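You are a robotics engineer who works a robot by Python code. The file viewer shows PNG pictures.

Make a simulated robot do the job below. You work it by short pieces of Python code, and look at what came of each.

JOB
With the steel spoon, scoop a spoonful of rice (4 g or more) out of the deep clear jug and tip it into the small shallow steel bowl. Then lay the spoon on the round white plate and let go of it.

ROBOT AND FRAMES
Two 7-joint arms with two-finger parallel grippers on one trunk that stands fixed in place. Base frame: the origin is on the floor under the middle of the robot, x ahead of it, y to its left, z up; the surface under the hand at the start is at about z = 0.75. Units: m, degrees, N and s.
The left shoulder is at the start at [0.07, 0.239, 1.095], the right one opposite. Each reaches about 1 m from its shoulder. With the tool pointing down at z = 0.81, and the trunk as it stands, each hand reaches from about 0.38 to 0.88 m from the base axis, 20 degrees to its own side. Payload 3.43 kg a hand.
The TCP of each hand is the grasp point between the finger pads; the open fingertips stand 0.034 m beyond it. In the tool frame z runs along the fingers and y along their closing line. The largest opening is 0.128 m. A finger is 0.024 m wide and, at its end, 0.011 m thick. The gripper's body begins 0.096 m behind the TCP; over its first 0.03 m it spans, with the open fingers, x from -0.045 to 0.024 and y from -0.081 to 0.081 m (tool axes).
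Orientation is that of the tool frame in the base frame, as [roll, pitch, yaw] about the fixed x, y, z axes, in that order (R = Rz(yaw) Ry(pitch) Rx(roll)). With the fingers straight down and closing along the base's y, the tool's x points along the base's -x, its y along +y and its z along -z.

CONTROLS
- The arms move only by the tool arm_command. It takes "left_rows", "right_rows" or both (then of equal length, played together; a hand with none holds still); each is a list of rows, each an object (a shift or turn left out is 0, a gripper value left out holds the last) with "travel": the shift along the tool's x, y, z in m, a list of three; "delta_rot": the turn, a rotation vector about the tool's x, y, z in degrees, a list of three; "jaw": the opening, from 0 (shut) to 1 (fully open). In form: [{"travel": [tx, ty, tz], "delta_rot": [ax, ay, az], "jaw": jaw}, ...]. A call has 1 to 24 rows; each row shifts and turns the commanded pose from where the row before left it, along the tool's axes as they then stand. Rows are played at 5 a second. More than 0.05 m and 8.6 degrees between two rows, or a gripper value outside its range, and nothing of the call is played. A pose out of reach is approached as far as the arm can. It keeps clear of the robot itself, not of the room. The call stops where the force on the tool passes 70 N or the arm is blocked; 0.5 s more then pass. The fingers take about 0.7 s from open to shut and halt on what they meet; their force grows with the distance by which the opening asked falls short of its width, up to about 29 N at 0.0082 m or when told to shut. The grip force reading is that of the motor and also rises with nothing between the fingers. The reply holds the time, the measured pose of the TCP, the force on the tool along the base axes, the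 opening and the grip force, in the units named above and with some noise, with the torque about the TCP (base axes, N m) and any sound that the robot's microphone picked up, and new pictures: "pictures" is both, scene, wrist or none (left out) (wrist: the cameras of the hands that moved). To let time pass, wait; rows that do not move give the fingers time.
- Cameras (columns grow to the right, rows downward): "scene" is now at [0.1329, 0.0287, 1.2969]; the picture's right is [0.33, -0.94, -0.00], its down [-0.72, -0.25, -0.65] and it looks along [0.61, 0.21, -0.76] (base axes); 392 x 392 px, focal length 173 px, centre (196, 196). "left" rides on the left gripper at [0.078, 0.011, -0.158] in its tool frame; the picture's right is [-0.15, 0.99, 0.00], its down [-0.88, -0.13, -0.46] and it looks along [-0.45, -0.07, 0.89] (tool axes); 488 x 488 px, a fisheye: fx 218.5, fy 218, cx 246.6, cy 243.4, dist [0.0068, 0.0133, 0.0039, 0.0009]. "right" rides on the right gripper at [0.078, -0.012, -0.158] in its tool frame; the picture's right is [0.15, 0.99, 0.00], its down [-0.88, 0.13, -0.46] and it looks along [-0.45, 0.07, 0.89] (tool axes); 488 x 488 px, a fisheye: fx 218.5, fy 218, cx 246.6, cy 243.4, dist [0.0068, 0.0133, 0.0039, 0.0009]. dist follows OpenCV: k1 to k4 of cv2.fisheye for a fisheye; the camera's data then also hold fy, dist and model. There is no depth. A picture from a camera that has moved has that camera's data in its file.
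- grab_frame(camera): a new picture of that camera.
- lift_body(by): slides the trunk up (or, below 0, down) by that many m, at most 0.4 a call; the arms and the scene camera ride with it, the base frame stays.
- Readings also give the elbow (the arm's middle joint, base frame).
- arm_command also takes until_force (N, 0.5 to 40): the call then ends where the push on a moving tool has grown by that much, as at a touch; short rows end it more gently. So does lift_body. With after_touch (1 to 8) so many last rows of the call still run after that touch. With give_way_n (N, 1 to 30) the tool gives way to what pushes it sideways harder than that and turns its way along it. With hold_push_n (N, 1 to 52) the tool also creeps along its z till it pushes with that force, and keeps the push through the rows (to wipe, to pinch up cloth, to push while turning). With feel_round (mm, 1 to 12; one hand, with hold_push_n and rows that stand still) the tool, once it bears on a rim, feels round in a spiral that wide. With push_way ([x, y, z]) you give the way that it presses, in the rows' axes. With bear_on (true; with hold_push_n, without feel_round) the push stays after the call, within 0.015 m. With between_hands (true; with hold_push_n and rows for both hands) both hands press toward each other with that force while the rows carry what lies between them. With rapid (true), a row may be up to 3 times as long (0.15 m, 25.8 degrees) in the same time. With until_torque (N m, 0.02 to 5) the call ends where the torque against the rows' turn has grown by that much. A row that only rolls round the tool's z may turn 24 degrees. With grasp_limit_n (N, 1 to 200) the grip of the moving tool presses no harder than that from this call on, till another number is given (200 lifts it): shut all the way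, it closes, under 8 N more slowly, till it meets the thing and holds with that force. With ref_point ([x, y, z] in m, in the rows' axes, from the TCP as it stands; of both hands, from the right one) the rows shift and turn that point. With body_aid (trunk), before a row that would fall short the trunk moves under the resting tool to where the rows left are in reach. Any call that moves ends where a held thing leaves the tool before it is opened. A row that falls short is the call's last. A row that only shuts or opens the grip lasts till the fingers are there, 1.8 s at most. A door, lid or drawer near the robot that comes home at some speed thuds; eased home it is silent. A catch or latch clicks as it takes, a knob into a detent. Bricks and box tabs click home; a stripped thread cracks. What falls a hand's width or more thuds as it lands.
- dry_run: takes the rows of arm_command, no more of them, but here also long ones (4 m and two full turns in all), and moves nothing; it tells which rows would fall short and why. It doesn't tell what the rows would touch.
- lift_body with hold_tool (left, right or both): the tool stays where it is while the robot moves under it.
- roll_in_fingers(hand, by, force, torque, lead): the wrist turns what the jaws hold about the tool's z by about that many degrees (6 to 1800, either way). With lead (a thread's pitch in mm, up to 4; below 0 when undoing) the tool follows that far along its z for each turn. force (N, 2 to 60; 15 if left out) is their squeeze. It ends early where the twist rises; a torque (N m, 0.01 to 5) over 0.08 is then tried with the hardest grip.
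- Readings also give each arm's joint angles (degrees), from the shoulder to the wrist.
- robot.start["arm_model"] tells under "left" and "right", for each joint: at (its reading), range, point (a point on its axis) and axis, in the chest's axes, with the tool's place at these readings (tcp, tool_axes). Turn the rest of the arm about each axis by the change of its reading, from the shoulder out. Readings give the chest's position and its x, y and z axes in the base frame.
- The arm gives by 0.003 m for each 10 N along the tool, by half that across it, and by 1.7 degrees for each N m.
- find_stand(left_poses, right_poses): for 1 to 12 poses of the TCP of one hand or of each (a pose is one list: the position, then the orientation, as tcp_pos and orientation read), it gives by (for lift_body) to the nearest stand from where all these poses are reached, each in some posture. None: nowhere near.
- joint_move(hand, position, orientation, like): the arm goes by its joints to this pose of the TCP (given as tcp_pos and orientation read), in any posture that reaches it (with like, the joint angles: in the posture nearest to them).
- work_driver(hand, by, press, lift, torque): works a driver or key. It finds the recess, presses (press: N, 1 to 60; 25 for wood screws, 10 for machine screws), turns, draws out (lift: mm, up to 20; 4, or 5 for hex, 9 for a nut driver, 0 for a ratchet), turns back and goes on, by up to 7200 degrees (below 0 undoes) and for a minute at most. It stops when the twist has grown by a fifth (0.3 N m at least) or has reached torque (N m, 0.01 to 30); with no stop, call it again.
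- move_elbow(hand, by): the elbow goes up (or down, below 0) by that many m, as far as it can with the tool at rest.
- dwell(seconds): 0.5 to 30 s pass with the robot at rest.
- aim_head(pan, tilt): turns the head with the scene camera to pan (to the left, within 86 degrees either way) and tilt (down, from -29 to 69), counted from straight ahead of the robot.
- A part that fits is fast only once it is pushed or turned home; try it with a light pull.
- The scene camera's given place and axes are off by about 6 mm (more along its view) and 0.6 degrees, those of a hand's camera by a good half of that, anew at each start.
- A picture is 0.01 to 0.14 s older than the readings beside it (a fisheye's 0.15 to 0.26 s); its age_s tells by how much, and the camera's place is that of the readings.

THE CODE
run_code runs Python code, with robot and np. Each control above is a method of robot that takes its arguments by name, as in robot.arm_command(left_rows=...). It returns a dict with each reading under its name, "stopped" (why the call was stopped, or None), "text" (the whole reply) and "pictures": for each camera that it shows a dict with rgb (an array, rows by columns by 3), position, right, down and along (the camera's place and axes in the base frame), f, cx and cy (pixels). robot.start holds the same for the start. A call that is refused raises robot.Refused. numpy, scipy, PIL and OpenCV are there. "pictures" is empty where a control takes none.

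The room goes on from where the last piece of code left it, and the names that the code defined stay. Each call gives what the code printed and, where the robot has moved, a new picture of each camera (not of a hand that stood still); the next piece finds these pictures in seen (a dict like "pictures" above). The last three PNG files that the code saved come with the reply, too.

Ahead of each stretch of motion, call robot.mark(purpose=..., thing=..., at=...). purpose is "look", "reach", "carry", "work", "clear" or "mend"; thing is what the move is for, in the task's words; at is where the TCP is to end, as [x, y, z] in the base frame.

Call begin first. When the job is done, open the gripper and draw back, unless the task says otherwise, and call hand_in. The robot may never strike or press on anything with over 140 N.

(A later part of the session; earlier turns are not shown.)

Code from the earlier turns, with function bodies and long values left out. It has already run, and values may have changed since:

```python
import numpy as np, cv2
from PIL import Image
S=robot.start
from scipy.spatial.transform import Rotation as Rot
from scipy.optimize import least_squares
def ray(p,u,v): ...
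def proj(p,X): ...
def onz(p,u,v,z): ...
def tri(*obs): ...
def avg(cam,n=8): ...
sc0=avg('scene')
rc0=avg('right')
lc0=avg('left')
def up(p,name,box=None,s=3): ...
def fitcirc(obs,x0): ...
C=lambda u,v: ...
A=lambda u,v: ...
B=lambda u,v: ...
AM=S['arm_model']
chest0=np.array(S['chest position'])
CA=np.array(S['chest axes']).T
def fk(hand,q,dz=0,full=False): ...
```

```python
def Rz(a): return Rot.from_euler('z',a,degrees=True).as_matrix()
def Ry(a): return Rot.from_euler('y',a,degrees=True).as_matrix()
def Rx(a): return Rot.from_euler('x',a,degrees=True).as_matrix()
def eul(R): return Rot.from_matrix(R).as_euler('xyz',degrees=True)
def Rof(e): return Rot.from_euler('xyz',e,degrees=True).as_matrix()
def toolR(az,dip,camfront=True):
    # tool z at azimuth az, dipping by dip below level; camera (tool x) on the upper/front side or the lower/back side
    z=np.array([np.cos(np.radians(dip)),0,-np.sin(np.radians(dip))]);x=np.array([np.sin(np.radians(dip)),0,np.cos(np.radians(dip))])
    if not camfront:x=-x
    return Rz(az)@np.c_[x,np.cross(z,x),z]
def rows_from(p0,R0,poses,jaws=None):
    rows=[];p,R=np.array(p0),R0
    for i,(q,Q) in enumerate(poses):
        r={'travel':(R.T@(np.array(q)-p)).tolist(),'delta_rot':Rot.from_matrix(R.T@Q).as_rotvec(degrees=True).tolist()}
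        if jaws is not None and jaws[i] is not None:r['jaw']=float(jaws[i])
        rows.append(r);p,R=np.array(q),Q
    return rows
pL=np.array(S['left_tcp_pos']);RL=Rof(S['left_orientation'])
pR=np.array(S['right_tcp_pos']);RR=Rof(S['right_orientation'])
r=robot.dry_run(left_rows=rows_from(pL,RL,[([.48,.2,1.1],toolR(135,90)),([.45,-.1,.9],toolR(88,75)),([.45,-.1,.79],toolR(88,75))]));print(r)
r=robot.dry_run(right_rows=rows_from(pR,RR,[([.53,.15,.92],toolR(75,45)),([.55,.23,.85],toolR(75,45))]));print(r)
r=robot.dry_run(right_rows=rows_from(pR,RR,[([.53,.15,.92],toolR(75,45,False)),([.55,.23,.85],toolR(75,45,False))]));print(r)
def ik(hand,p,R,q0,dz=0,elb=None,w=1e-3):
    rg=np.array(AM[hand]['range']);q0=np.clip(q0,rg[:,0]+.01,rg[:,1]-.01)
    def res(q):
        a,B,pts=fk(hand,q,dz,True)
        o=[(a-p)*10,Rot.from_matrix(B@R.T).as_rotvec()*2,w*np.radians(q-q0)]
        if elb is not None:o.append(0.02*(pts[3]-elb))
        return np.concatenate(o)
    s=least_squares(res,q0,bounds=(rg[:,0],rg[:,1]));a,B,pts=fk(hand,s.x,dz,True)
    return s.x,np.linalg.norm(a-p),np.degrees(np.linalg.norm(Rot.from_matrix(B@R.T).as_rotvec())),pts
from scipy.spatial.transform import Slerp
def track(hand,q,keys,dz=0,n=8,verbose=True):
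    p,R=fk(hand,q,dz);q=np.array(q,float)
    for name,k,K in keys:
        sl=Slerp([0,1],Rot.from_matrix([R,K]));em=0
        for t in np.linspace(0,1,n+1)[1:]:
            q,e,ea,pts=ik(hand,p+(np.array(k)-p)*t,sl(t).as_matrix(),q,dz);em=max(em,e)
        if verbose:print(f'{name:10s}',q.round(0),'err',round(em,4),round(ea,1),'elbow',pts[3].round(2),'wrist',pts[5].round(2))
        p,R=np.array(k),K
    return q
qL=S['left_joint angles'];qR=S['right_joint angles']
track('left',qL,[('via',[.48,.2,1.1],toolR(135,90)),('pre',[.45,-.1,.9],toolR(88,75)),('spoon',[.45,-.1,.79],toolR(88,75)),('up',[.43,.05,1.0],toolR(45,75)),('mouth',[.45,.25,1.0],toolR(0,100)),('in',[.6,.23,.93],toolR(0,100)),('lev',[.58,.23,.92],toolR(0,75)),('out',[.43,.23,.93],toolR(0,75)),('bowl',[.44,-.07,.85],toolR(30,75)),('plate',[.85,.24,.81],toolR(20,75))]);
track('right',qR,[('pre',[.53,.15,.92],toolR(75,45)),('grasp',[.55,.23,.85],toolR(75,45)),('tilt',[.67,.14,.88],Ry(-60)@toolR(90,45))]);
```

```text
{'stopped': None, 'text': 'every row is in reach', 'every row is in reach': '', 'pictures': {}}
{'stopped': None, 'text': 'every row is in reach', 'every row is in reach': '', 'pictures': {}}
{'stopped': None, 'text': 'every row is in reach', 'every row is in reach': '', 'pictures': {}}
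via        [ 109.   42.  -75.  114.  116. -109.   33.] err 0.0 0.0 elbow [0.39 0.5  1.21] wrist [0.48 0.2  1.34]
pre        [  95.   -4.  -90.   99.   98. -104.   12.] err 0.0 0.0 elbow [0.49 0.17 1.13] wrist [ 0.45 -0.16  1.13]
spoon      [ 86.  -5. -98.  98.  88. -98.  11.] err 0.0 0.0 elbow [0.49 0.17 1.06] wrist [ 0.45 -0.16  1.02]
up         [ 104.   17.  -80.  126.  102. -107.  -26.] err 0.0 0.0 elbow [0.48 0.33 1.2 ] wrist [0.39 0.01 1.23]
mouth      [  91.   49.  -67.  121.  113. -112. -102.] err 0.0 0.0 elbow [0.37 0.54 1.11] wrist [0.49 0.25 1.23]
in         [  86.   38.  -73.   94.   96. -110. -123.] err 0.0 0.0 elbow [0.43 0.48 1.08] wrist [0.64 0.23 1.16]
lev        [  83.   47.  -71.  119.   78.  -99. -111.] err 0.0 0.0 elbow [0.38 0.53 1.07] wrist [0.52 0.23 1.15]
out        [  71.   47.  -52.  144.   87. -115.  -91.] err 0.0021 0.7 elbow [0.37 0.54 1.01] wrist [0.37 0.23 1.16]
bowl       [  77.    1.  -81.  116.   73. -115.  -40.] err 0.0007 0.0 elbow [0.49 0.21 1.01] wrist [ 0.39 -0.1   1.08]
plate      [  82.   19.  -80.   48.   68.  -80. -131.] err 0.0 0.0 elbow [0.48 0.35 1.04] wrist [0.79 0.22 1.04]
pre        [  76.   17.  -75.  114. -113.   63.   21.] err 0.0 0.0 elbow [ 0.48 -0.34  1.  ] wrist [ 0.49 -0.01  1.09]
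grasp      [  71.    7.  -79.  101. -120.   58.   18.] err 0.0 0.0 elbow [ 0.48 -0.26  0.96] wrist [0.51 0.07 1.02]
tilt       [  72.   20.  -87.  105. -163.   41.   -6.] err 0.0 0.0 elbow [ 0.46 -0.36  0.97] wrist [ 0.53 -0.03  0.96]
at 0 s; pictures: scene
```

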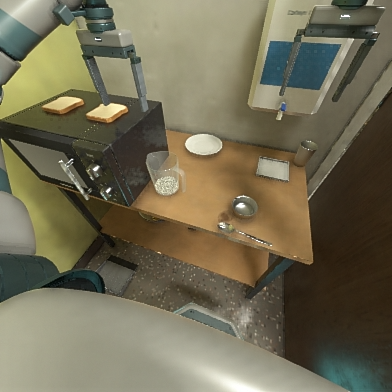

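```python
# spoon frame: origin at spoon tip (rim level), x along the spoon toward tip, z up when it lies on the table
TIP_IN_TOOL=toolR(0,70).T@np.array([0.165,0,0.762-0.787])
def spoon2tool(tip,az,pitch=0,roll=0):
    R=Rz(az)@Ry(pitch)@Rx(roll)@toolR(0,70);return np.array(tip)-R@TIP_IN_TOOL,R
# jug frame: origin mouth centre, x = from handle to spout, z up
BETA=35
TCP_IN_JUG=np.array([-0.098,0,-0.046])
def jugR(az,tilt): return Rz(az)@Rx(-tilt)
def jug2tool(M,az,tilt):
    J=jugR(az,tilt);return np.array(M)+J@TCP_IN_JUG,J@toolR(0,BETA)
print(jugR(90,60)[:,2])
for dz in(.15,.22):
    print('dz',dz)
    q=ik('left',*fk('left',qL),np.array(qL),dz)[0]
    track('left',q,[('via',[.48,.2,1.08],toolR(135,85)),('pre',[.45,-.12,.88],toolR(88,70)),('spoon',[.45,-.1,.787],toolR(88,70)),('up',*spoon2tool([.56,.2,.98],50)),('wait',*spoon2tool([.62,.32,.97],15)),('mouth',*spoon2tool([.64,.22,.89],15,28)),('in',*spoon2tool([.72,.24,.80],15,28)),('lev',*spoon2tool([.73,.24,.86],15,0)),('out',*spoon2tool([.63,.22,.92],15,0)),('wait',*spoon2tool([.62,.32,.96],15)),('bowl',*spoon2tool([.58,.005,.81],30)),('tip',*spoon2tool([.575,.0,.785],30,35,-75)),('over',*spoon2tool([.8,.15,.9],25)),('plate',*spoon2tool([1.0,.29,.77],20,3))],dz);
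    q=ik('right',*fk('right',qR),np.array(qR),dz)[0]
    track('right',q,[('via',[.62,0,1.02],toolR(125,70)),('pre',[.53,.15,.91],toolR(75,BETA)),('grasp',*jug2tool([.5755,.322,.896],75,0)),('tilt',*jug2tool([.64,.22,.90],105,-60)),('grasp',*jug2tool([.5755,.322,.896],75,0)),('pre',[.53,.15,.91],toolR(75,BETA)),('park',[.72,-.1,1.1],toolR(30,50))],dz);
```

```text
[-8.66025404e-01  1.92296269e-16  5.00000000e-01]
dz 0.15
via        [  95.   43.  -85.  122.  101. -100.   35.] err 0.0 0.0 elbow [0.4  0.51 1.28] wrist [0.49 0.19 1.32]
pre        [  81.  -11. -103.   89.   84.  -99.    9.] err 0.0 0.0 elbow [0.48 0.13 1.17] wrist [ 0.45 -0.2   1.1 ]
spoon      [  74.   -9. -109.   85.   77.  -93.    7.] err 0.0 0.0 elbow [0.47 0.14 1.12] wrist [ 0.45 -0.18  1.01]
up         [  97.   17. -101.  128.   84.  -98.  -19.] err 0.0 0.0 elbow [0.49 0.33 1.29] wrist [0.4  0.01 1.23]
wait       [ 101.   57. -110.  143.   65.  -83.  -76.] err 0.0 0.0 elbow [0.32 0.58 1.28] wrist [0.38 0.26 1.22]
mouth      [  98.   42. -104.  114.  100.  -80.  -94.] err 0.0 0.0 elbow [0.41 0.5  1.28] wrist [0.54 0.19 1.22]
in         [  89.   37. -106.   96.   96.  -76. -108.] err 0.0 0.0 elbow [0.43 0.47 1.23] wrist [0.62 0.21 1.13]
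lev        [  88.   39. -112.  119.   57.  -75.  -76.] err 0.0 0.0 elbow [0.42 0.49 1.22] wrist [0.49 0.18 1.11]
out        [  92.   39. -109.  139.   60.  -86.  -61.] err 0.0 0.0 elbow [0.42 0.48 1.25] wrist [0.39 0.16 1.17]
wait       [  99.   57. -110.  143.   64.  -83.  -76.] err 0.0 0.0 elbow [0.33 0.58 1.28] wrist [0.38 0.26 1.21]
bowl       [  76.   -2. -107.  109.   59.  -96.  -34.] err 0.0 0.0 elbow [0.48 0.19 1.13] wrist [ 0.37 -0.12  1.06]
tip        [ 42.  36. -89. 132. -11. -51.   2.] err 0.0 0.0 elbow [0.31 0.46 0.97] wrist [0.31 0.12 0.98]
over       [  95.   19. -113.   99.   72.  -74.  -70.] err 0.0 0.0 elbow [0.48 0.35 1.27] wrist [0.58 0.05 1.15]
plate      [  78.   14. -108.   39.   85.  -57. -129.] err 0.0 0.0 elbow [0.48 0.31 1.15] wrist [0.78 0.21 1.03]
via        [ 83.  19. -79.  82. -80.  88. -62.] err 0.0 0.0 elbow [ 0.48 -0.35  1.2 ] wrist [ 0.67 -0.07  1.24]
pre        [  49.   20.  -71.  110. -130.   49.    5.] err 0.0 0.0 elbow [ 0.39 -0.36  0.98] wrist [ 0.48 -0.04  1.05]
grasp      [  47.    9.  -74.   93. -132.   43.    0.] err 0.0 0.0 elbow [ 0.39 -0.28  0.96] wrist [0.5  0.04 0.99]
tilt       [ 67. -10. -84.  10. -40. 101. -53.] err 0.0166 5.4 elbow [ 0.46 -0.14  1.09] wrist [ 0.76 -0.06  0.96]
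grasp      [  52.   10.  -81.   93. -132.   38.    6.] err 0.0027 0.0 elbow [ 0.41 -0.29  0.99] wrist [0.5  0.04 0.99]
pre        [  54.   21.  -78.  110. -130.   44.   10.] err 0.0 0.0 elbow [ 0.41 -0.37  1.01] wrist [ 0.48 -0.04  1.05]
park       [  76.   34.  -64.  105. -121.   77.   35.] err 0.0 0.0 elbow [ 0.43 -0.45  1.17] wrist [ 0.59 -0.18  1.28]
dz 0.22
via        [ 89.  44. -89. 123.  93. -95.  35.] err 0.0 0.0 elbow [0.4  0.51 1.31] wrist [0.49 0.19 1.32]
pre        [  75.  -11. -107.   83.   78.  -95.    7.] err 0.0 0.0 elbow [0.47 0.12 1.2 ] wrist [ 0.45 -0.2   1.1 ]
spoon      [  67.  -11. -113.   77.   72.  -88.    4.] err 0.0 0.0 elbow [0.45 0.13 1.14] wrist [ 0.45 -0.18  1.01]
up         [  93.   15. -109.  126.   75.  -93.  -18.] err 0.0 0.0 elbow [0.49 0.32 1.33] wrist [0.4  0.01 1.23]
wait       [ 101.   53. -125.  141.   53.  -74.  -69.] err 0.0 0.0 elbow [0.35 0.57 1.35] wrist [0.38 0.26 1.22]
mouth      [  98.   39. -116.  113.   96.  -68.  -95.] err 0.0 0.0 elbow [0.42 0.48 1.35] wrist [0.54 0.19 1.22]
in         [  89.   34. -117.   92.   96.  -65. -110.] err 0.0 0.0 elbow [0.44 0.45 1.29] wrist [0.62 0.21 1.13]
lev        [  87.   35. -122.  114.   51.  -66.  -70.] err 0.0 0.0 elbow [0.44 0.46 1.28] wrist [0.49 0.18 1.11]
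out        [  90.   35. -120.  135.   50.  -79.  -57.] err 0.0 0.0 elbow [0.43 0.46 1.3 ] wrist [0.39 0.16 1.17]
wait       [  98.   53. -124.  140.   51.  -75.  -70.] err 0.0 0.0 elbow [0.35 0.57 1.34] wrist [0.38 0.26 1.21]
bowl       [  71.   -3. -114.  103.   54.  -90.  -35.] err 0.0 0.0 elbow [0.47 0.19 1.16] wrist [ 0.37 -0.12  1.06]
tip        [ 37.  35. -91. 123. -21. -42.   7.] err 0.0 0.0 elbow [0.29 0.46 1.02] wrist [0.31 0.12 0.98]
over       [  94.   14. -124.   95.   70.  -64.  -65.] err 0.0 0.0 elbow [0.49 0.32 1.33] wrist [0.58 0.05 1.15]
plate      [  70.    3. -110.   13.   95.  -52. -145.] err 0.0 0.0 elbow [0.47 0.23 1.16] wrist [0.78 0.21 1.03]
via        [ 77.  19. -80.  81. -85.  85. -64.] err 0.0 0.0 elbow [ 0.48 -0.35  1.23] wrist [ 0.67 -0.07  1.24]
pre        [  42.   19.  -70.  103. -131.   45.   -4.] err 0.0 0.0 elbow [ 0.35 -0.35  1.01] wrist [ 0.48 -0.04  1.05]
grasp      [  41.    8.  -73.   85. -131.   37.  -10.] err 0.0 0.0 elbow [ 0.36 -0.27  1.  ] wrist [0.5  0.04 0.99]
tilt       [ 63.  -9. -84.  10. -43.  95. -57.] err 0.0284 9.5 elbow [ 0.44 -0.14  1.13] wrist [ 0.74 -0.06  0.98]
grasp      [  45.    9.  -79.   85. -131.   33.   -4.] err 0.0146 0.0 elbow [ 0.38 -0.27  1.02] wrist [0.5  0.04 0.99]
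pre        [  46.   20.  -76.  103. -131.   40.    1.] err 0.0 0.0 elbow [ 0.37 -0.36  1.04] wrist [ 0.48 -0.04  1.05]
park       [  65.   32.  -59.  105. -128.   77.   32.] err 0.0 0.0 elbow [ 0.42 -0.45  1.17] wrist [ 0.59 -0.18  1.28]
at 0 s; pictures: none, as the robot has not moved
```

```python
def show(r,hands=('left','right')):
    print('t',r.get('time_s'),'stopped',r['stopped'])
    for h in hands:
        print(h,r[h+'_tcp_pos'],r[h+'_orientation'],'F',r[h+'_ft_force'],'T',r[h+'_ft_torque'],'w',r[h+'_gripper_width'],r[h+'_grasp_force'],'q',r[h+'_joint angles'],'elbow',r[h+'_elbow'])
    ex={k:v for k,v in r.items() if not k.startswith(('left_','right_')) and k not in('text','pictures','time_s','stopped','chest axes','head pan, tilt')};print(ex)
robot.mark(purpose='reach',thing='steel spoon',at=[0.45,-0.10,0.787])
r=robot.lift_body(by=0.15,hold_tool='both');last=r;print(r['text'])
```

```text
time_s: 2.9
left_tcp_pos: [0.5841, 0.4259, 1.0982]
left_orientation: [-180.0, -0.1, 180.0]
left_ft_force: [-0.7, -0.4, 0.0]
left_ft_torque: [0.0, -0.01, -0.04]
left_gripper_width: 0.1279
left_grasp_force: 0.0
left_joint angles: [96.3, 61.9, -84.5, 99.3, 94.8, -100.3, 37.9]
left_elbow: [0.2987, 0.602, 1.2722]
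right_tcp_pos: [0.735, -0.0908, 1.1351]
right_orientation: [-179.9, -0.1, 180.0]
right_ft_force: [-0.3, -0.2, -0.2]
right_ft_torque: [0.0, 0.02, -0.02]
right_gripper_width: 0.128
right_grasp_force: 0.2
right_joint angles: [97.2, 15.0, -81.8, 63.1, -88.4, 102.1, -131.2]
right_elbow: [0.4857, -0.3203, 1.303]
trunk travel left (down, up): [-0.725, 0.215]
chest position: [0.0051, 0.0019, 1.2453]
chest axes: [[1.0, 0.0, -0.0045], [0.0, 1.0, -0.0014], [0.0045, 0.0014, 1.0]]
head pan, tilt: [19.2, 49.3]
at 3 s; pictures: scene
```

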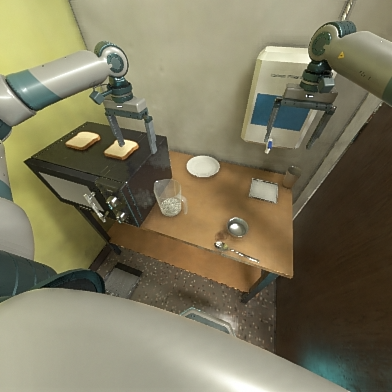

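```python
from scipy.interpolate import CubicSpline, PchipInterpolator
from scipy.spatial.transform import RotationSpline
def pose(h,r=None):
    r=r or last;return np.array(r[h+'_tcp_pos']),Rof(r[h+'_orientation'])
def ease(n,a=0.3):
    t=np.linspace(0,1,2001);v=np.minimum(1,np.minimum(t,1-t)/a);v=np.sin(v*np.pi/2)**2*0.85+0.15*v;s=np.cumsum(v);s=(s-s[0])/(s[-1]-s[0])
    return np.interp(np.linspace(0,1,n+1)[1:],t,s)
def spline(keys,n,a=0.3,ts=None):
    ps=np.array([k[0] for k in keys],float);Rs=Rot.from_matrix([k[1] for k in keys])
    if ts is None:
        d=[max(np.linalg.norm(ps[i+1]-ps[i])/.05,np.degrees((Rs[i].inv()*Rs[i+1]).magnitude())/8.6,1e-3) for i in range(len(ps)-1)]
        ts=np.r_[0,np.cumsum(d)]
    ts=np.array(ts,float)/ts[-1]
    cs=PchipInterpolator(ts,ps) if len(keys)>2 else (lambda s:ps[0]+(ps[1]-ps[0])*s)
    rs=RotationSpline(ts,Rs) if len(keys)>2 else Slerp(ts,Rs)
    return [(cs(s),rs(min(s,1.)).as_matrix()) for s in ease(n,a)]
def chk(rows): return round(max(np.linalg.norm(r['travel']) for r in rows),4),round(max(np.linalg.norm(r['delta_rot']) for r in rows),2)
DZ=0.15
def sim(h,poses,every=3,q=None):
    q=np.array(last[h+'_joint angles'] if q is None else q,float);sh=np.array([.07,.24 if h=='left' else -.24,1.095+DZ])
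    for i,(p,R) in enumerate(poses):
        q,e,ea,pts=ik(h,p,R,q,DZ)
        w=pts[5]-sh;d=np.linalg.norm(w);u=w/d;f=(0.429**2+d*d-0.338**2)/(2*d);rad=np.sqrt(max(0.429**2-f*f,0))
        ymin=(sh+u*f)[1]-rad*np.sqrt(1-u[1]**2)
        if i%every==every-1 or i==len(poses)-1:print(i,np.round(p,3),q.round(0),round(e,4),'elb',pts[3].round(2),'wr',pts[5].round(2),'d',round(d,2),('ymin %.2f'%ymin) if h=='right' else '')
    return q
Rg=toolR(88.5,70);pg=np.array([0.451,-0.0996,0.787]);pre=pg-Rg[:,2]*0.075
p0,R0=pose('left')
poses=spline([(p0,R0),([.53,.27,1.085],toolR(152,85)),([.47,.02,.99],toolR(110,76)),(pre,Rg)],20,0.25)
jaws=list(np.interp(np.arange(20),[3,16],[1,0.25]))
rows=rows_from(p0,R0,poses,jaws);print(chk(rows));sim('left',poses)
print(robot.dry_run(left_rows=rows)['text'])
r=robot.arm_command(left_rows=rows);last=r;show(r)
```

```text
(np.float64(0.0438), np.float64(7.29))
2 [0.572 0.395 1.097] [  96.   60.  -85.  102.   96. -101.   37.] 0.0 elb [0.31 0.59 1.27] wr [0.58 0.39 1.33] d 0.54 
5 [0.535 0.285 1.087] [  95.   51.  -85.  112.   99. -101.   36.] 0.0 elb [0.36 0.55 1.28] wr [0.55 0.28 1.32] d 0.49 
8 [0.502 0.166 1.059] [  93.   36.  -86.  116.  100. -101.   34.] 0.0 elb [0.43 0.46 1.27] wr [0.53 0.14 1.29] d 0.47 
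11 [0.475 0.05  1.007] [  89.   18.  -91.  112.   95. -101.   29.] 0.0 elb [0.49 0.34 1.24] wr [0.5  0.   1.24] d 0.49 
14 [ 0.459 -0.051  0.937] [  85.    1.  -97.  101.   89. -100.   20.] 0.0 elb [0.5  0.22 1.2 ] wr [ 0.47 -0.12  1.16] d 0.54 
17 [ 0.451 -0.118  0.867] [  79.  -10. -103.   88.   83.  -98.   10.] 0.0 elb [0.48 0.13 1.16] wr [ 0.45 -0.2   1.09] d 0.6 
19 [ 0.45  -0.125  0.857] [  79.  -12. -104.   86.   83.  -98.    8.] 0.0 elb [0.47 0.12 1.16] wr [ 0.45 -0.21  1.08] d 0.61 
every row is in reach
t 8.2 stopped None
left [0.4497, -0.1271, 0.8581] [-179.9, -19.9, 88.8] F [0.9, -0.4, -0.1] T [-0.01, 0.01, 0.03] w 0.0323 0.0 q [79.4, -11.9, -105.3, 86.6, 83.4, -96.1, 9.6] elbow [0.4715, 0.1225, 1.1652]
right [0.7352, -0.094, 1.1345] [180.0, -0.1, 180.0] F [-0.5, 0.1, -0.4] T [-0.01, 0.01, 0.01] w 0.128 0.0 q [96.7, 15.1, -81.9, 63.5, -88.7, 101.7, -131.0] elbow [0.4876, -0.3182, 1.3035]
{"left joints allow a turn about the tool's z of": [180.0, -160.0], 'trunk travel left (down, up)': [-0.725, 0.215], 'chest position': [0.0055, -0.0023, 1.2505]}
at 8 s; pictures: scene, left
```

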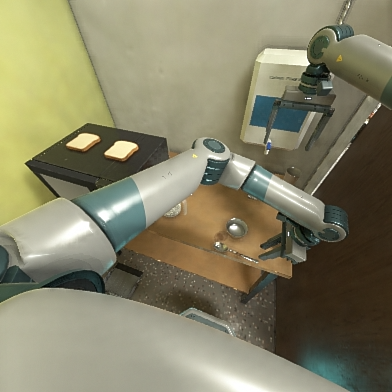

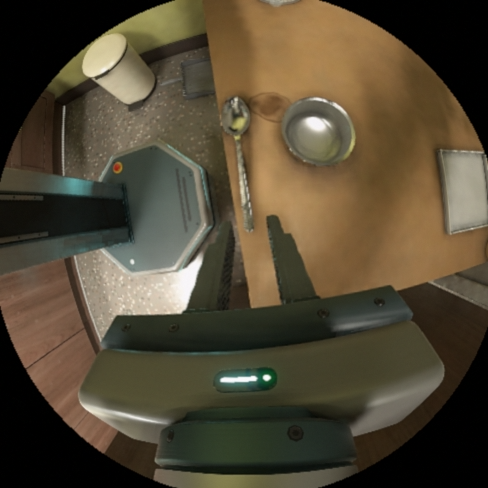

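```python
lc1=avg('left');rc1=avg('right',4);sc1=avg('scene',4)
print({k:v for k,v in lc1.items() if k!='rgb'})
def draw(p,name,box,s,curves=(),pts=()):
    im=Image.fromarray(p['rgb']).crop(box);im=np.array(im.resize((im.width*s,im.height*s),Image.LANCZOS))
    cols=[(255,0,0),(0,255,0),(0,128,255),(255,0,255),(255,255,0),(0,255,255)]
    f=lambda X:((proj(p,X)+.5-np.array(box[:2]))*s)
    for i,c in enumerate(curves): cv2.polylines(im,[f(c).round().astype(np.int32)],False,cols[i%6],1,cv2.LINE_AA)
    for i,c in enumerate(pts):
        for q in f(c): cv2.circle(im,tuple(int(round(v)) for v in q),3,cols[i%6],-1)
    Image.fromarray(im).save(name)
def fingers(h,r=None,w=None):
    r=r or last;p,R=pose(h,r);w=r[h+'_gripper_width'] if w is None else w;out=[]
    for s in(-1,1):
        out.append(p+np.array([[.012,s*w/2,-.03],[.012,s*w/2,.034],[-.012,s*w/2,.034],[-.012,s*w/2,-.03]])@R.T)
        out.append(p+np.array([[.012,s*w/2,.034],[.012,s*(w/2+.011),.034],[.012,s*(w/2+.011),0]])@R.T)
    return out
draw(lc1,'a.png',(200,85,310,265),6,fingers('left'),[np.array([[0.4493,-0.1234,0.7616],[0.4554,0.0014,0.7753],[0.4558,0.0648,0.7704]])])
up(lc1,'b.png',(200,85,310,265),6)
up(lc1,'c.png',(190,0,370,180),6)
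```

```text
{'position': array([ 0.4629, -0.1088,  1.0356]), 'right': array([ 0.9863, -0.1562, -0.0527]), 'down': array([-0.1482, -0.9802,  0.1308]), 'along': array([-0.0721, -0.1212, -0.99  ]), 'f': 218.5, 'cx': 246.6, 'cy': 243.4, 'fy': 218.0, 'dist': array([0.0068, 0.0133, 0.0039, 0.0009]), 'model': 'fisheye', 'age_s': 0.194}
at 8 s; pictures: a.png, b.png, c.png
```

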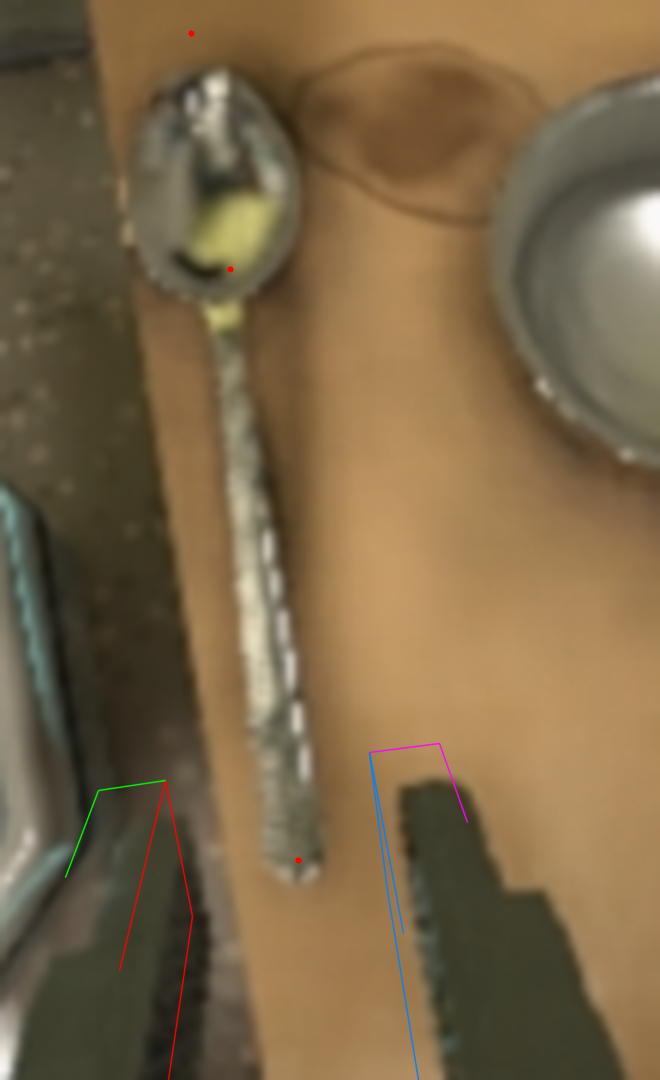

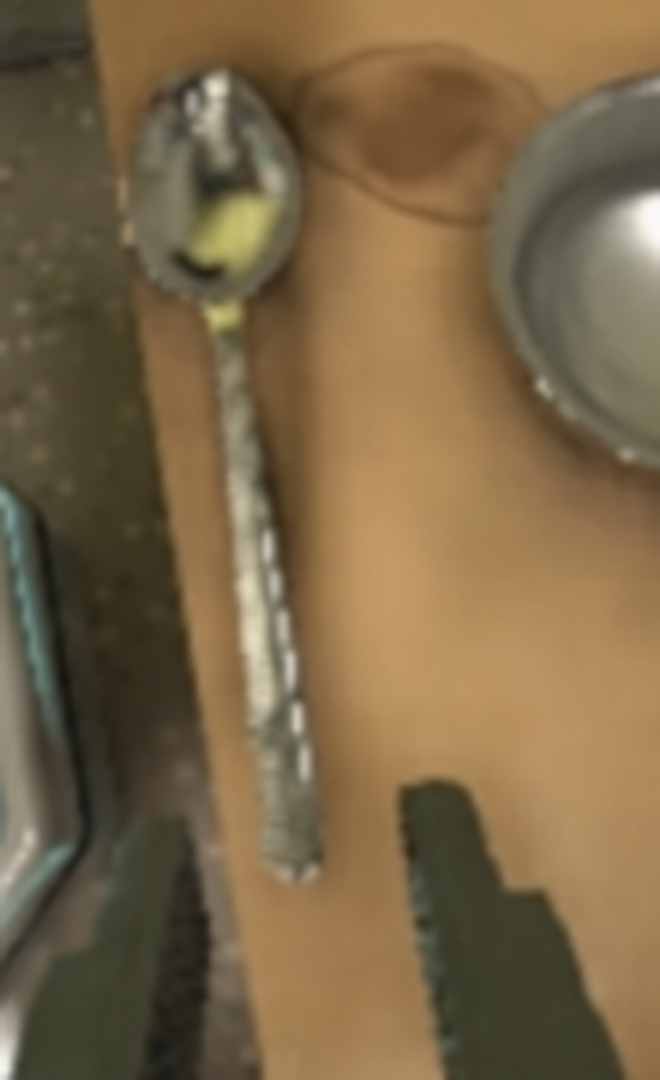

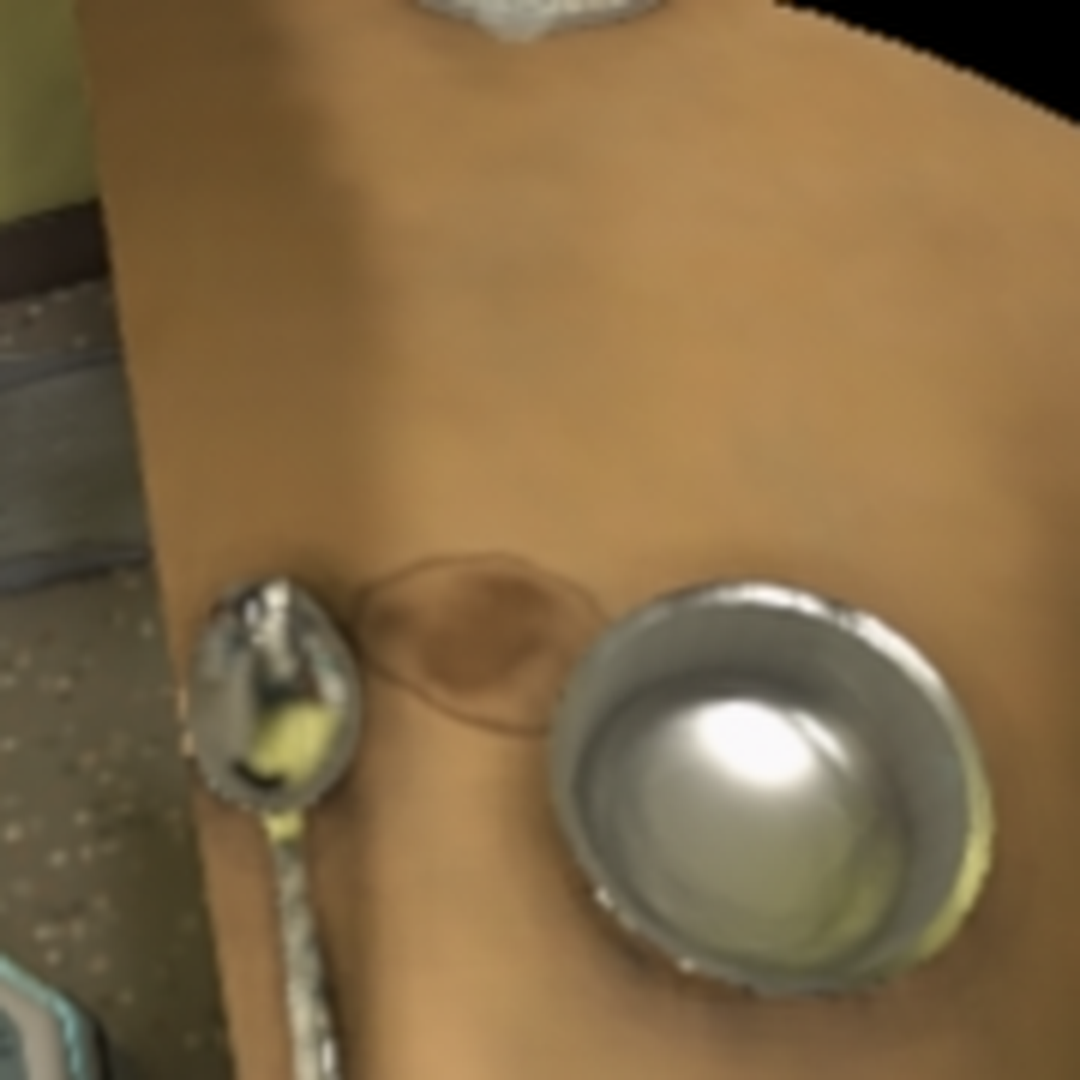

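```python
def grid(p,name,box,s,step=10,curves=()):
    draw(p,name,box,s,curves);im=np.array(Image.open(name))
    for u in range((box[0]//step+1)*step,box[2],step):
        x=int((u+.5-box[0])*s);cv2.line(im,(x,0),(x,8),(255,255,0),1);cv2.putText(im,str(u),(x-12,20),0,.38,(255,255,0),1)
    for v in range((box[1]//step+1)*step,box[3],step):
        y=int((v+.5-box[1])*s);cv2.line(im,(0,y),(8,y),(255,255,0),1);cv2.putText(im,str(v),(10,y+4),0,.38,(255,255,0),1)
    Image.fromarray(im).save(name)
grid(rc0,'a.png',(150,170,370,320),6,curves=fingers('right',S))
grid(lc0,'b.png',(70,190,390,330),4,curves=fingers('left',S))
grid(lc1,'c.png',(170,130,488,330),4)
```

```text
at 8 s; pictures: a.png, b.png, c.png
```

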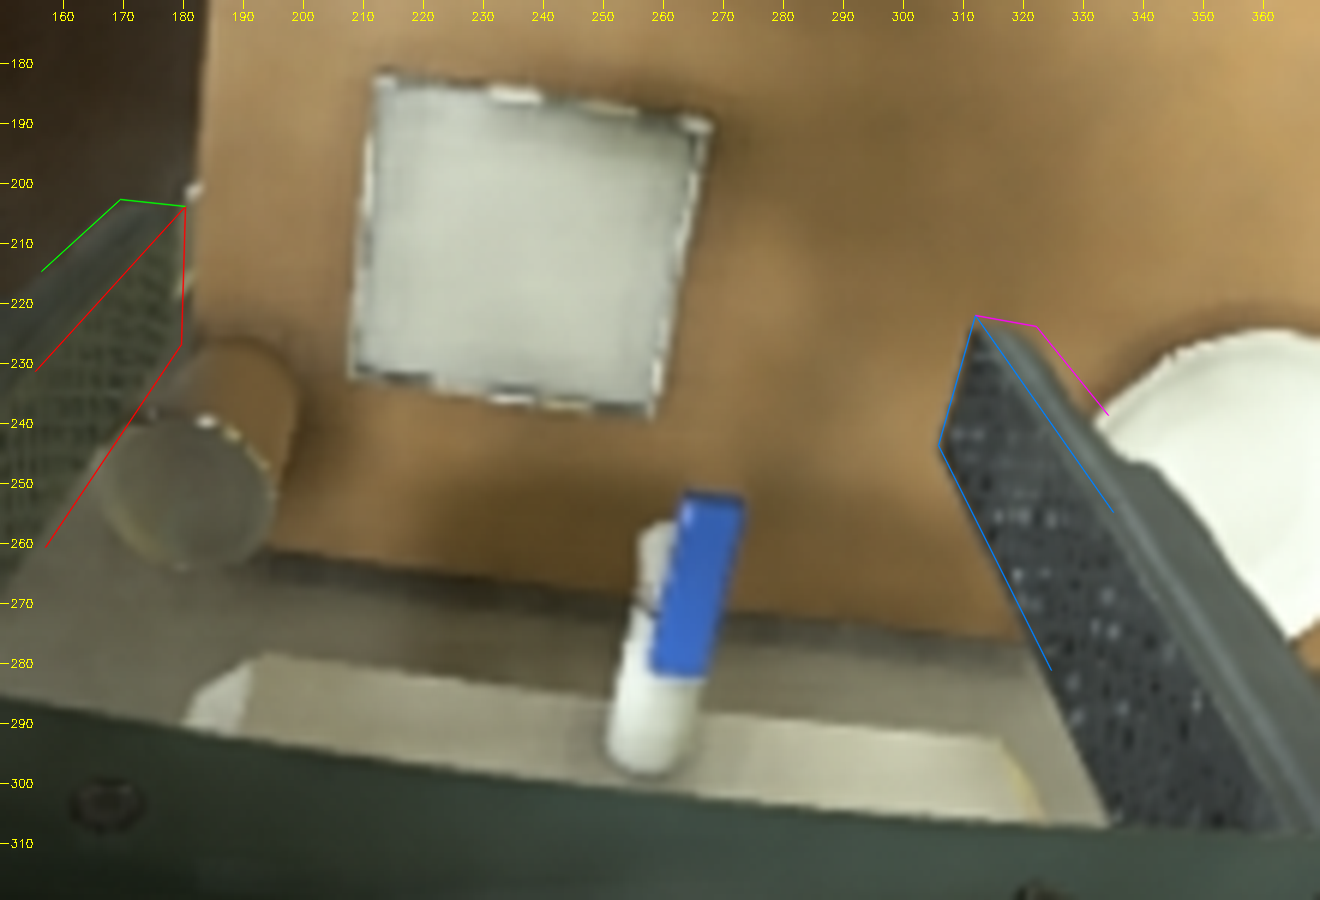

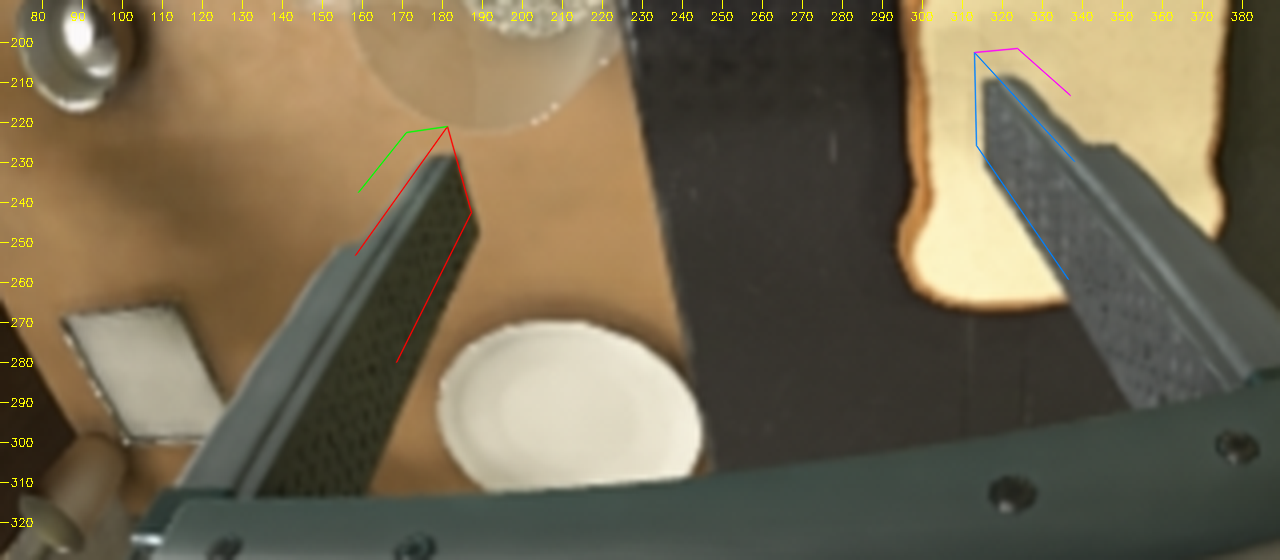

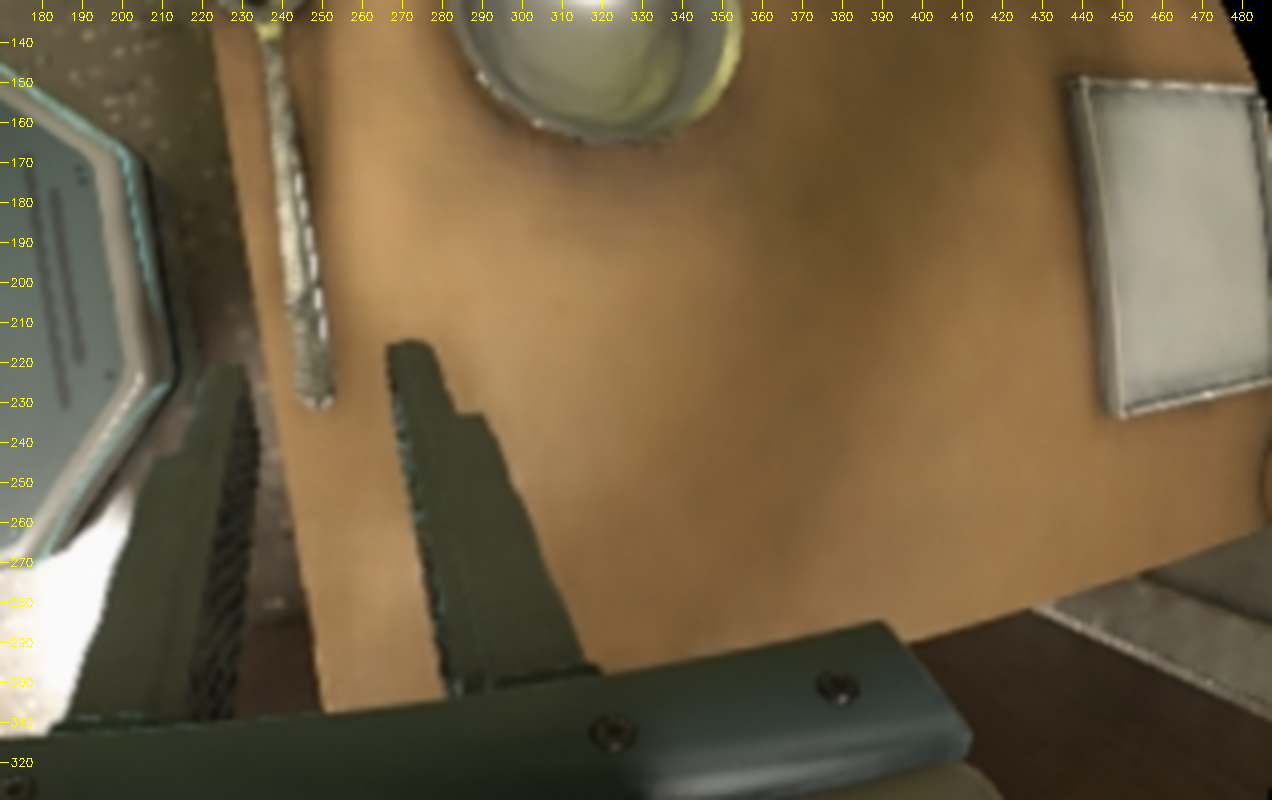

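```python
CORR={'scene':np.zeros(6),'left':np.zeros(6),'right':np.zeros(6)}
def fix(p,cam,c=None):
    c=CORR[cam] if c is None else c
    M=np.c_[p['right'],p['down'],p['along']];U,_,V=np.linalg.svd(M);M=U@V
    q=dict(p);q['position']=np.array(p['position'])+M@c[:3];M2=M@Rot.from_rotvec(c[3:]).as_matrix()
    q['right'],q['down'],q['along']=M2.T;return q
px=lambda box,s:(lambda u,v:(box[0]+u/s-.5,box[1]+v/s-.5))
a5=px((120,110),5);a12=px((205,185),12);b4=px((180,30),4);b10=px((240,40),10);b6=px((150,170),6);c4=px((20,100),4);c4b=px((70,190),4);d6=px((200,85),6);d4=px((170,130),4);d6b=px((190,0),6);a3=px((0,0),3)
FE={
'corner':[('scene',sc0,a5(964,768)),('right',rc0,b4(80,72)),('left',lc0,c4(64,322))],
't1':[('scene',sc0,a5(682,324)),('right',rc0,b6(712,120)),('left',lc0,c4b(176,304)),('left',lc1,d4(1074,77))],
't2':[('scene',sc0,a5(843,358)),('right',rc0,b6(376,73)),('left',lc0,c4b(62,317)),('left',lc1,d4(1120,418))],
't3':[('scene',sc0,a5(846,256)),('right',rc0,b6(349,378)),('left',lc0,c4b(124,444))],
't4':[('scene',sc0,a5(699,231)),('right',rc0,b6(655,417))],
'send':[('scene',sc0,a12(808,718)),('right',rc0,b10(122,168)),('left',lc0,c4(155,297)),('left',lc1,d6(296,884))],
'sneck':[('scene',sc0,a12(355,535)),('right',rc0,b10(675,280)),('left',lc1,d6(222,303))],
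'stip':[('scene',sc0,a12(148,485)),('right',rc0,b10(912,355)),('left',lc1,d6(208,66))],
'stain':[('scene',sc0,a12(235,378)),('right',rc0,b10(792,532)),('left',lc1,d6b(480,640)),('left',lc0,c4(338,305))],
'mwb':[('scene',sc0,a3(484,306)),('right',rc0,(464,260))],
}
def tpt(h,r,v): p,R=pose(h,r);return p+R@np.array(v)
r_pre=last
KN=[]
for cam,p,r_,w,L in [('right',rc0,S,.128,[(-1,1,b6(185,207)),(-1,-1,b6(183,345)),(1,1,b6(974,320)),(1,-1,b6(939,447))]),
                     ('left',lc0,S,.128,[(-1,1,c4b(458,154)),(-1,-1,c4b(481,232)),(1,1,c4b(982,77)),(1,-1,c4b(984,166))]),
                     ('left',lc1,r_pre,.0323,[(-1,1,d6(187,815)),(1,1,d6(399,785))])]:
    for sy,sx,uv in L: KN.append((cam,p,r_,[sx*.0115,sy*w/2,.034],uv))
names=list(FE);cams=['scene','left','right']
def bundle():
    X0=np.concatenate([tri(*[(p,*uv) for c,p,uv in FE[n]])[0] for n in names])
    def res(x):
        C={c:x[6*i:6*i+6] for i,c in enumerate(cams)};o=[]
        for c in cams:
            k=1 if c=='scene' else .6
            o+=list(C[c][:3]/(.005*k))+list(C[c][3:]/np.radians(.5*k))
        for i,n in enumerate(names):
            X=x[18+3*i:21+3*i]
            for c,p,uv in FE[n]: o+=list((proj(fix(p,c,C[c]),X)[0]-uv)/.6)
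        for c,p,r_,v,uv in KN: o+=list((proj(fix(p,c,C[c]),tpt(c,r_,v))[0]-uv)/.7)
        return np.array(o)
    s=least_squares(res,np.r_[np.zeros(18),X0],x_scale=1e-3,loss='soft_l1')
    for i,c in enumerate(cams): CORR[c]=s.x[6*i:6*i+6];print(c,(CORR[c][:3]*1000).round(1),np.degrees(CORR[c][3:]).round(2))
    PT={n:s.x[18+3*i:21+3*i] for i,n in enumerate(names)}
    for n in names:print(n,PT[n].round(4))
    print(np.round(s.fun[18:],1));return PT
PT=bundle()
L1=fix(lc1,'left')
for q,z in [((296,884),.754),((285,750),.757),((265,600),.76),((240,450),.763),((222,303),.763),((208,66),.763),((128,190),.763),((301,190),.763),((262,800),.756),((321,800),.756)]:print(q,onz(L1,*d6(*q),z).round(4))
print('edge',onz(L1,*d6(265,1075),.75).round(4),onz(L1,*d6(92,5),.75).round(4))
```

```text
scene [-1.4  3.4 -2.3] [-0.26 -0.2  -0.  ]
left [-0.6 -5.6 -1.7] [-0.1  -0.55  0.08]
right [-0.  -0.1  0.4] [ 0.09  0.02 -0.22]
corner [ 0.4296 -0.2528  0.7438]
t1 [ 0.77   -0.0322  0.758 ]
t2 [ 0.7708 -0.1719  0.7597]
t3 [ 0.9059 -0.1711  0.7673]
t4 [ 0.907  -0.0333  0.7635]
send [ 0.4453 -0.1236  0.7525]
sneck [0.4507 0.0044 0.7657]
stip [0.4553 0.0661 0.7627]
stain [0.5021 0.0479 0.749 ]
mwb [0.7657 0.3999 1.0173]
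[ 0.4 -0.3 -0.  -0.3  0.7 -0.1 -0.6 -0.3  0.4 -0.2  0.1 -0.1  0.2  0.5
  0.1 -0.4  0.7  0.4 -0.9  1.1 -1.   0.2  0.2  0.4  0.1 -0.3  0.1  0.9
  0.1  0.1  0.1  0.  -1.1  0.2  0.4 -0.1 -0.4 -0.2  0.4  0.4 -0.1  1.2
 -0.9 -0.6  0.3 -0.7  0.1 -1.4 -0.5  2.  -1.1  0.1  0.7  1.9 -0.2 -0.3
  0.3 -0.5  0.2 -0.1 -0.1 -0.3 -0.2 -0.1 -0.   0.6 -0.6 -0.6  0.3  0.5
  0.1 -0.2  0.4 -1.6  0.7 -0.4  0.3 -0.1  0.4 -0.7 -1.1  0.6 -3.4  1. ]
(296, 884) [ 0.4452 -0.1231  0.754 ]
(285, 750) [ 0.4476 -0.0942  0.757 ]
(265, 600) [ 0.4487 -0.062   0.76  ]
(240, 450) [ 0.4488 -0.0293  0.763 ]
(222, 303) [0.4503 0.0049 0.763 ]
(208, 66) [0.4562 0.0658 0.763 ]
(128, 190) [0.434  0.0371 0.763 ]
(301, 190) [0.4714 0.0291 0.763 ]
(262, 800) [ 0.441 -0.104  0.756]
(321, 800) [ 0.4535 -0.1059  0.756 ]
edge [ 0.4313 -0.1648  0.75  ] [0.4308 0.0992 0.75  ]
at 8 s; pictures: none, as the robot has not moved
```

```python
Rg=toolR(87,70)
ftip=np.array([0.4477,-0.0865,0.750+0.0042]);pg=ftip-Rg[:,2]*.034;print(pg)
p0,R0=pose('left')
poses=spline([(p0,R0),(pg+[0,0,.008],Rg)],6,0.4)
r=robot.arm_command(left_rows=rows_from(p0,R0,poses,[None,.23,None,None,None,None]));last=r;show(r,['left'])
p0,R0=pose('left')
poses=[(pg+[0,0,.008-.002*i],Rg) for i in range(1,8)]
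r=robot.arm_command(left_rows=rows_from(p0,R0,poses),until_force=3,pictures='wrist');last=r;show(r,['left'])
up(r['pictures']['left'],'a.png',(190,50,320,280),5)
```

```text
[ 0.4470914  -0.09811275  0.78614955]
t 10.0 stopped None
left [0.4485, -0.0983, 0.7944] [-179.8, -20.3, 86.7] F [0.5, 0.2, -0.1] T [0.0, -0.02, -0.02] w 0.0301 0.0 q [74.6, -9.3, -110.1, 86.7, 77.7, -92.3, 7.5] elbow [0.4697, 0.1377, 1.1292]
{"left joints allow a turn about the tool's z of": [180.0, -170.0], 'trunk travel left (down, up)': [-0.732, 0.208], 'chest position': [0.0055, -0.0022, 1.2505]}
t 11.8 stopped stopped in row 6 (left hand): the force on the tool changed by as much as was asked; the commanded pose now lies on the row's line, as far along as the tool got
left [0.4465, -0.0979, 0.7857] [179.6, -20.1, 86.9] F [0.1, -0.9, -0.8] T [0.01, -0.03, -0.01] w 0.0301 0.0 q [73.8, -9.4, -110.7, 86.8, 76.5, -91.8, 8.2] elbow [0.4652, 0.1402, 1.1218]
{"left joints allow a turn about the tool's z of": [180.0, -170.0], 'trunk travel left (down, up)': [-0.732, 0.208], 'chest position': [0.0056, -0.0022, 1.2504], 'stopped in row 6 (left hand)': "the force on the tool changed by as much as was asked; the commanded pose now lies on the row's line, as far along as the tool got"}
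at 12 s; pictures: scene, left, a.png
```

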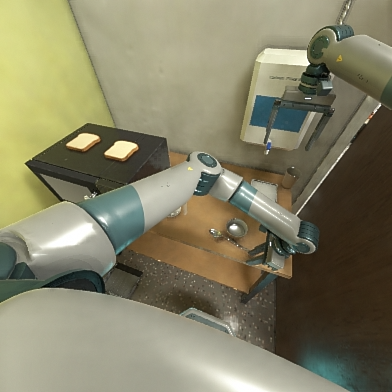

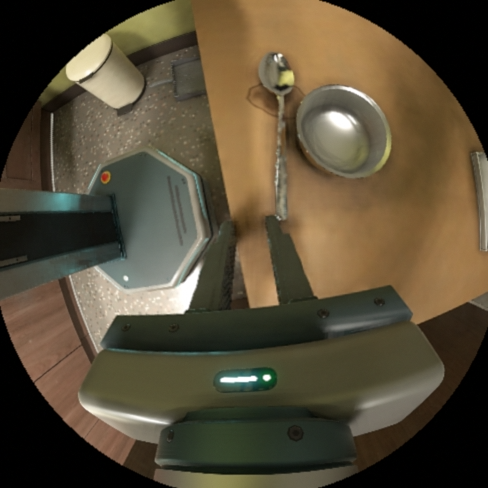

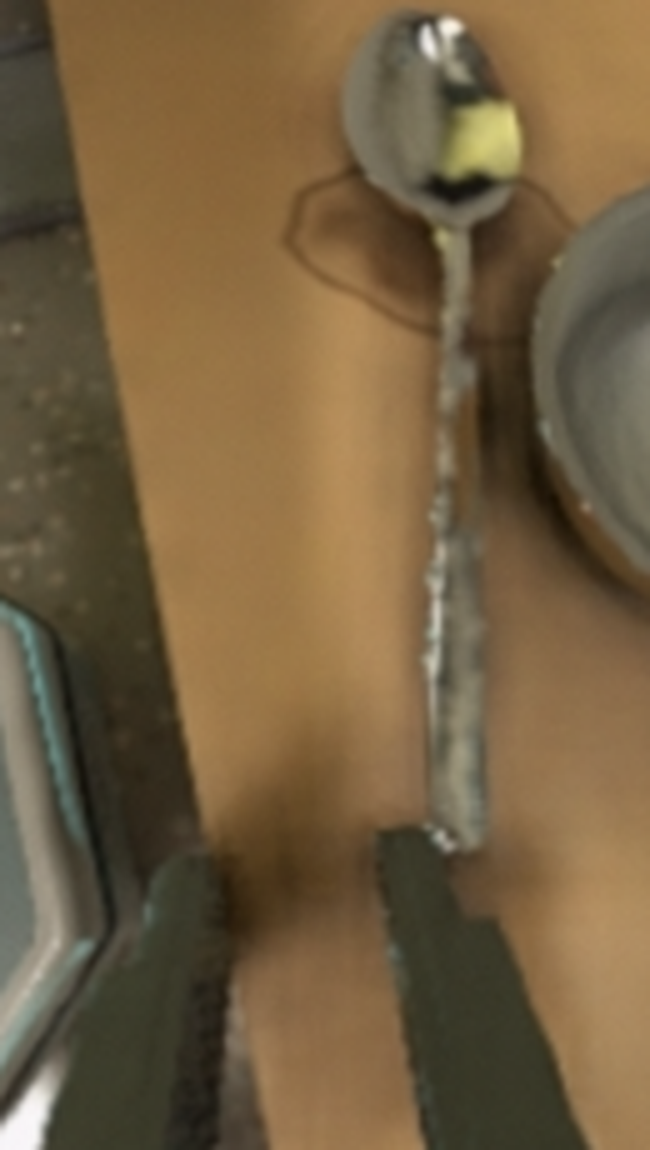

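```python
print(last['text'])
lc2=avg('left');rc2=avg('right',6);sc2=avg('scene',6)
old=np.array([PT['send'],PT['sneck'],PT['stip']])
th=np.linspace(0,2*np.pi,60)
circ=lambda c,r:np.c_[c[0]+r*np.cos(th),c[1]+r*np.sin(th),np.full_like(th,c[2])]
grid(fix(lc2,'left'),'a.png',(200,40,400,260),5,curves=[old,circ([.552,-.009,.788],.046)]+fingers('left'))
grid(fix(sc2,'scene'),'b.png',(195,205,285,275),11,curves=[old,circ([.552,-.009,.788],.046)])
grid(fix(rc2,'right'),'c.png',(220,20,370,140),7,curves=[old,circ([.552,-.009,.788],.046)])
```

```text
time_s: 11.8
left_tcp_pos: [0.4465, -0.0979, 0.7857]
left_orientation: [179.6, -20.1, 86.9]
left_ft_force: [0.1, -0.9, -0.8]
left_ft_torque: [0.01, -0.03, -0.01]
left_gripper_width: 0.0301
left_grasp_force: 0.0
left_joint angles: [73.8, -9.4, -110.7, 86.8, 76.5, -91.8, 8.2]
left_elbow: [0.4652, 0.1402, 1.1218]
right_tcp_pos: [0.7353, -0.0939, 1.1343]
right_orientation: [180.0, -0.1, 180.0]
right_ft_force: [-1.3, 0.7, -0.2]
right_ft_torque: [0.01, 0.02, 0.02]
right_gripper_width: 0.128
right_grasp_force: 0.2
right_joint angles: [96.7, 15.1, -81.9, 63.4, -88.7, 101.7, -131.0]
right_elbow: [0.488, -0.3191, 1.3037]
left joints allow a turn about the tool's z of: [180.0, -170.0]
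trunk travel left (down, up): [-0.732, 0.208]
chest position: [0.0056, -0.0022, 1.2504]
chest axes: [[1.0, 0.0, -0.0049], [0.0, 1.0, 0.0009], [0.0049, -0.0009, 1.0]]
head pan, tilt: [19.2, 49.3]
stopped in row 6 (left hand): the force on the tool changed by as much as was asked; the commanded pose now lies on the row's line, as far along as the tool got
at 12 s; pictures: a.png, b.png, c.png
```

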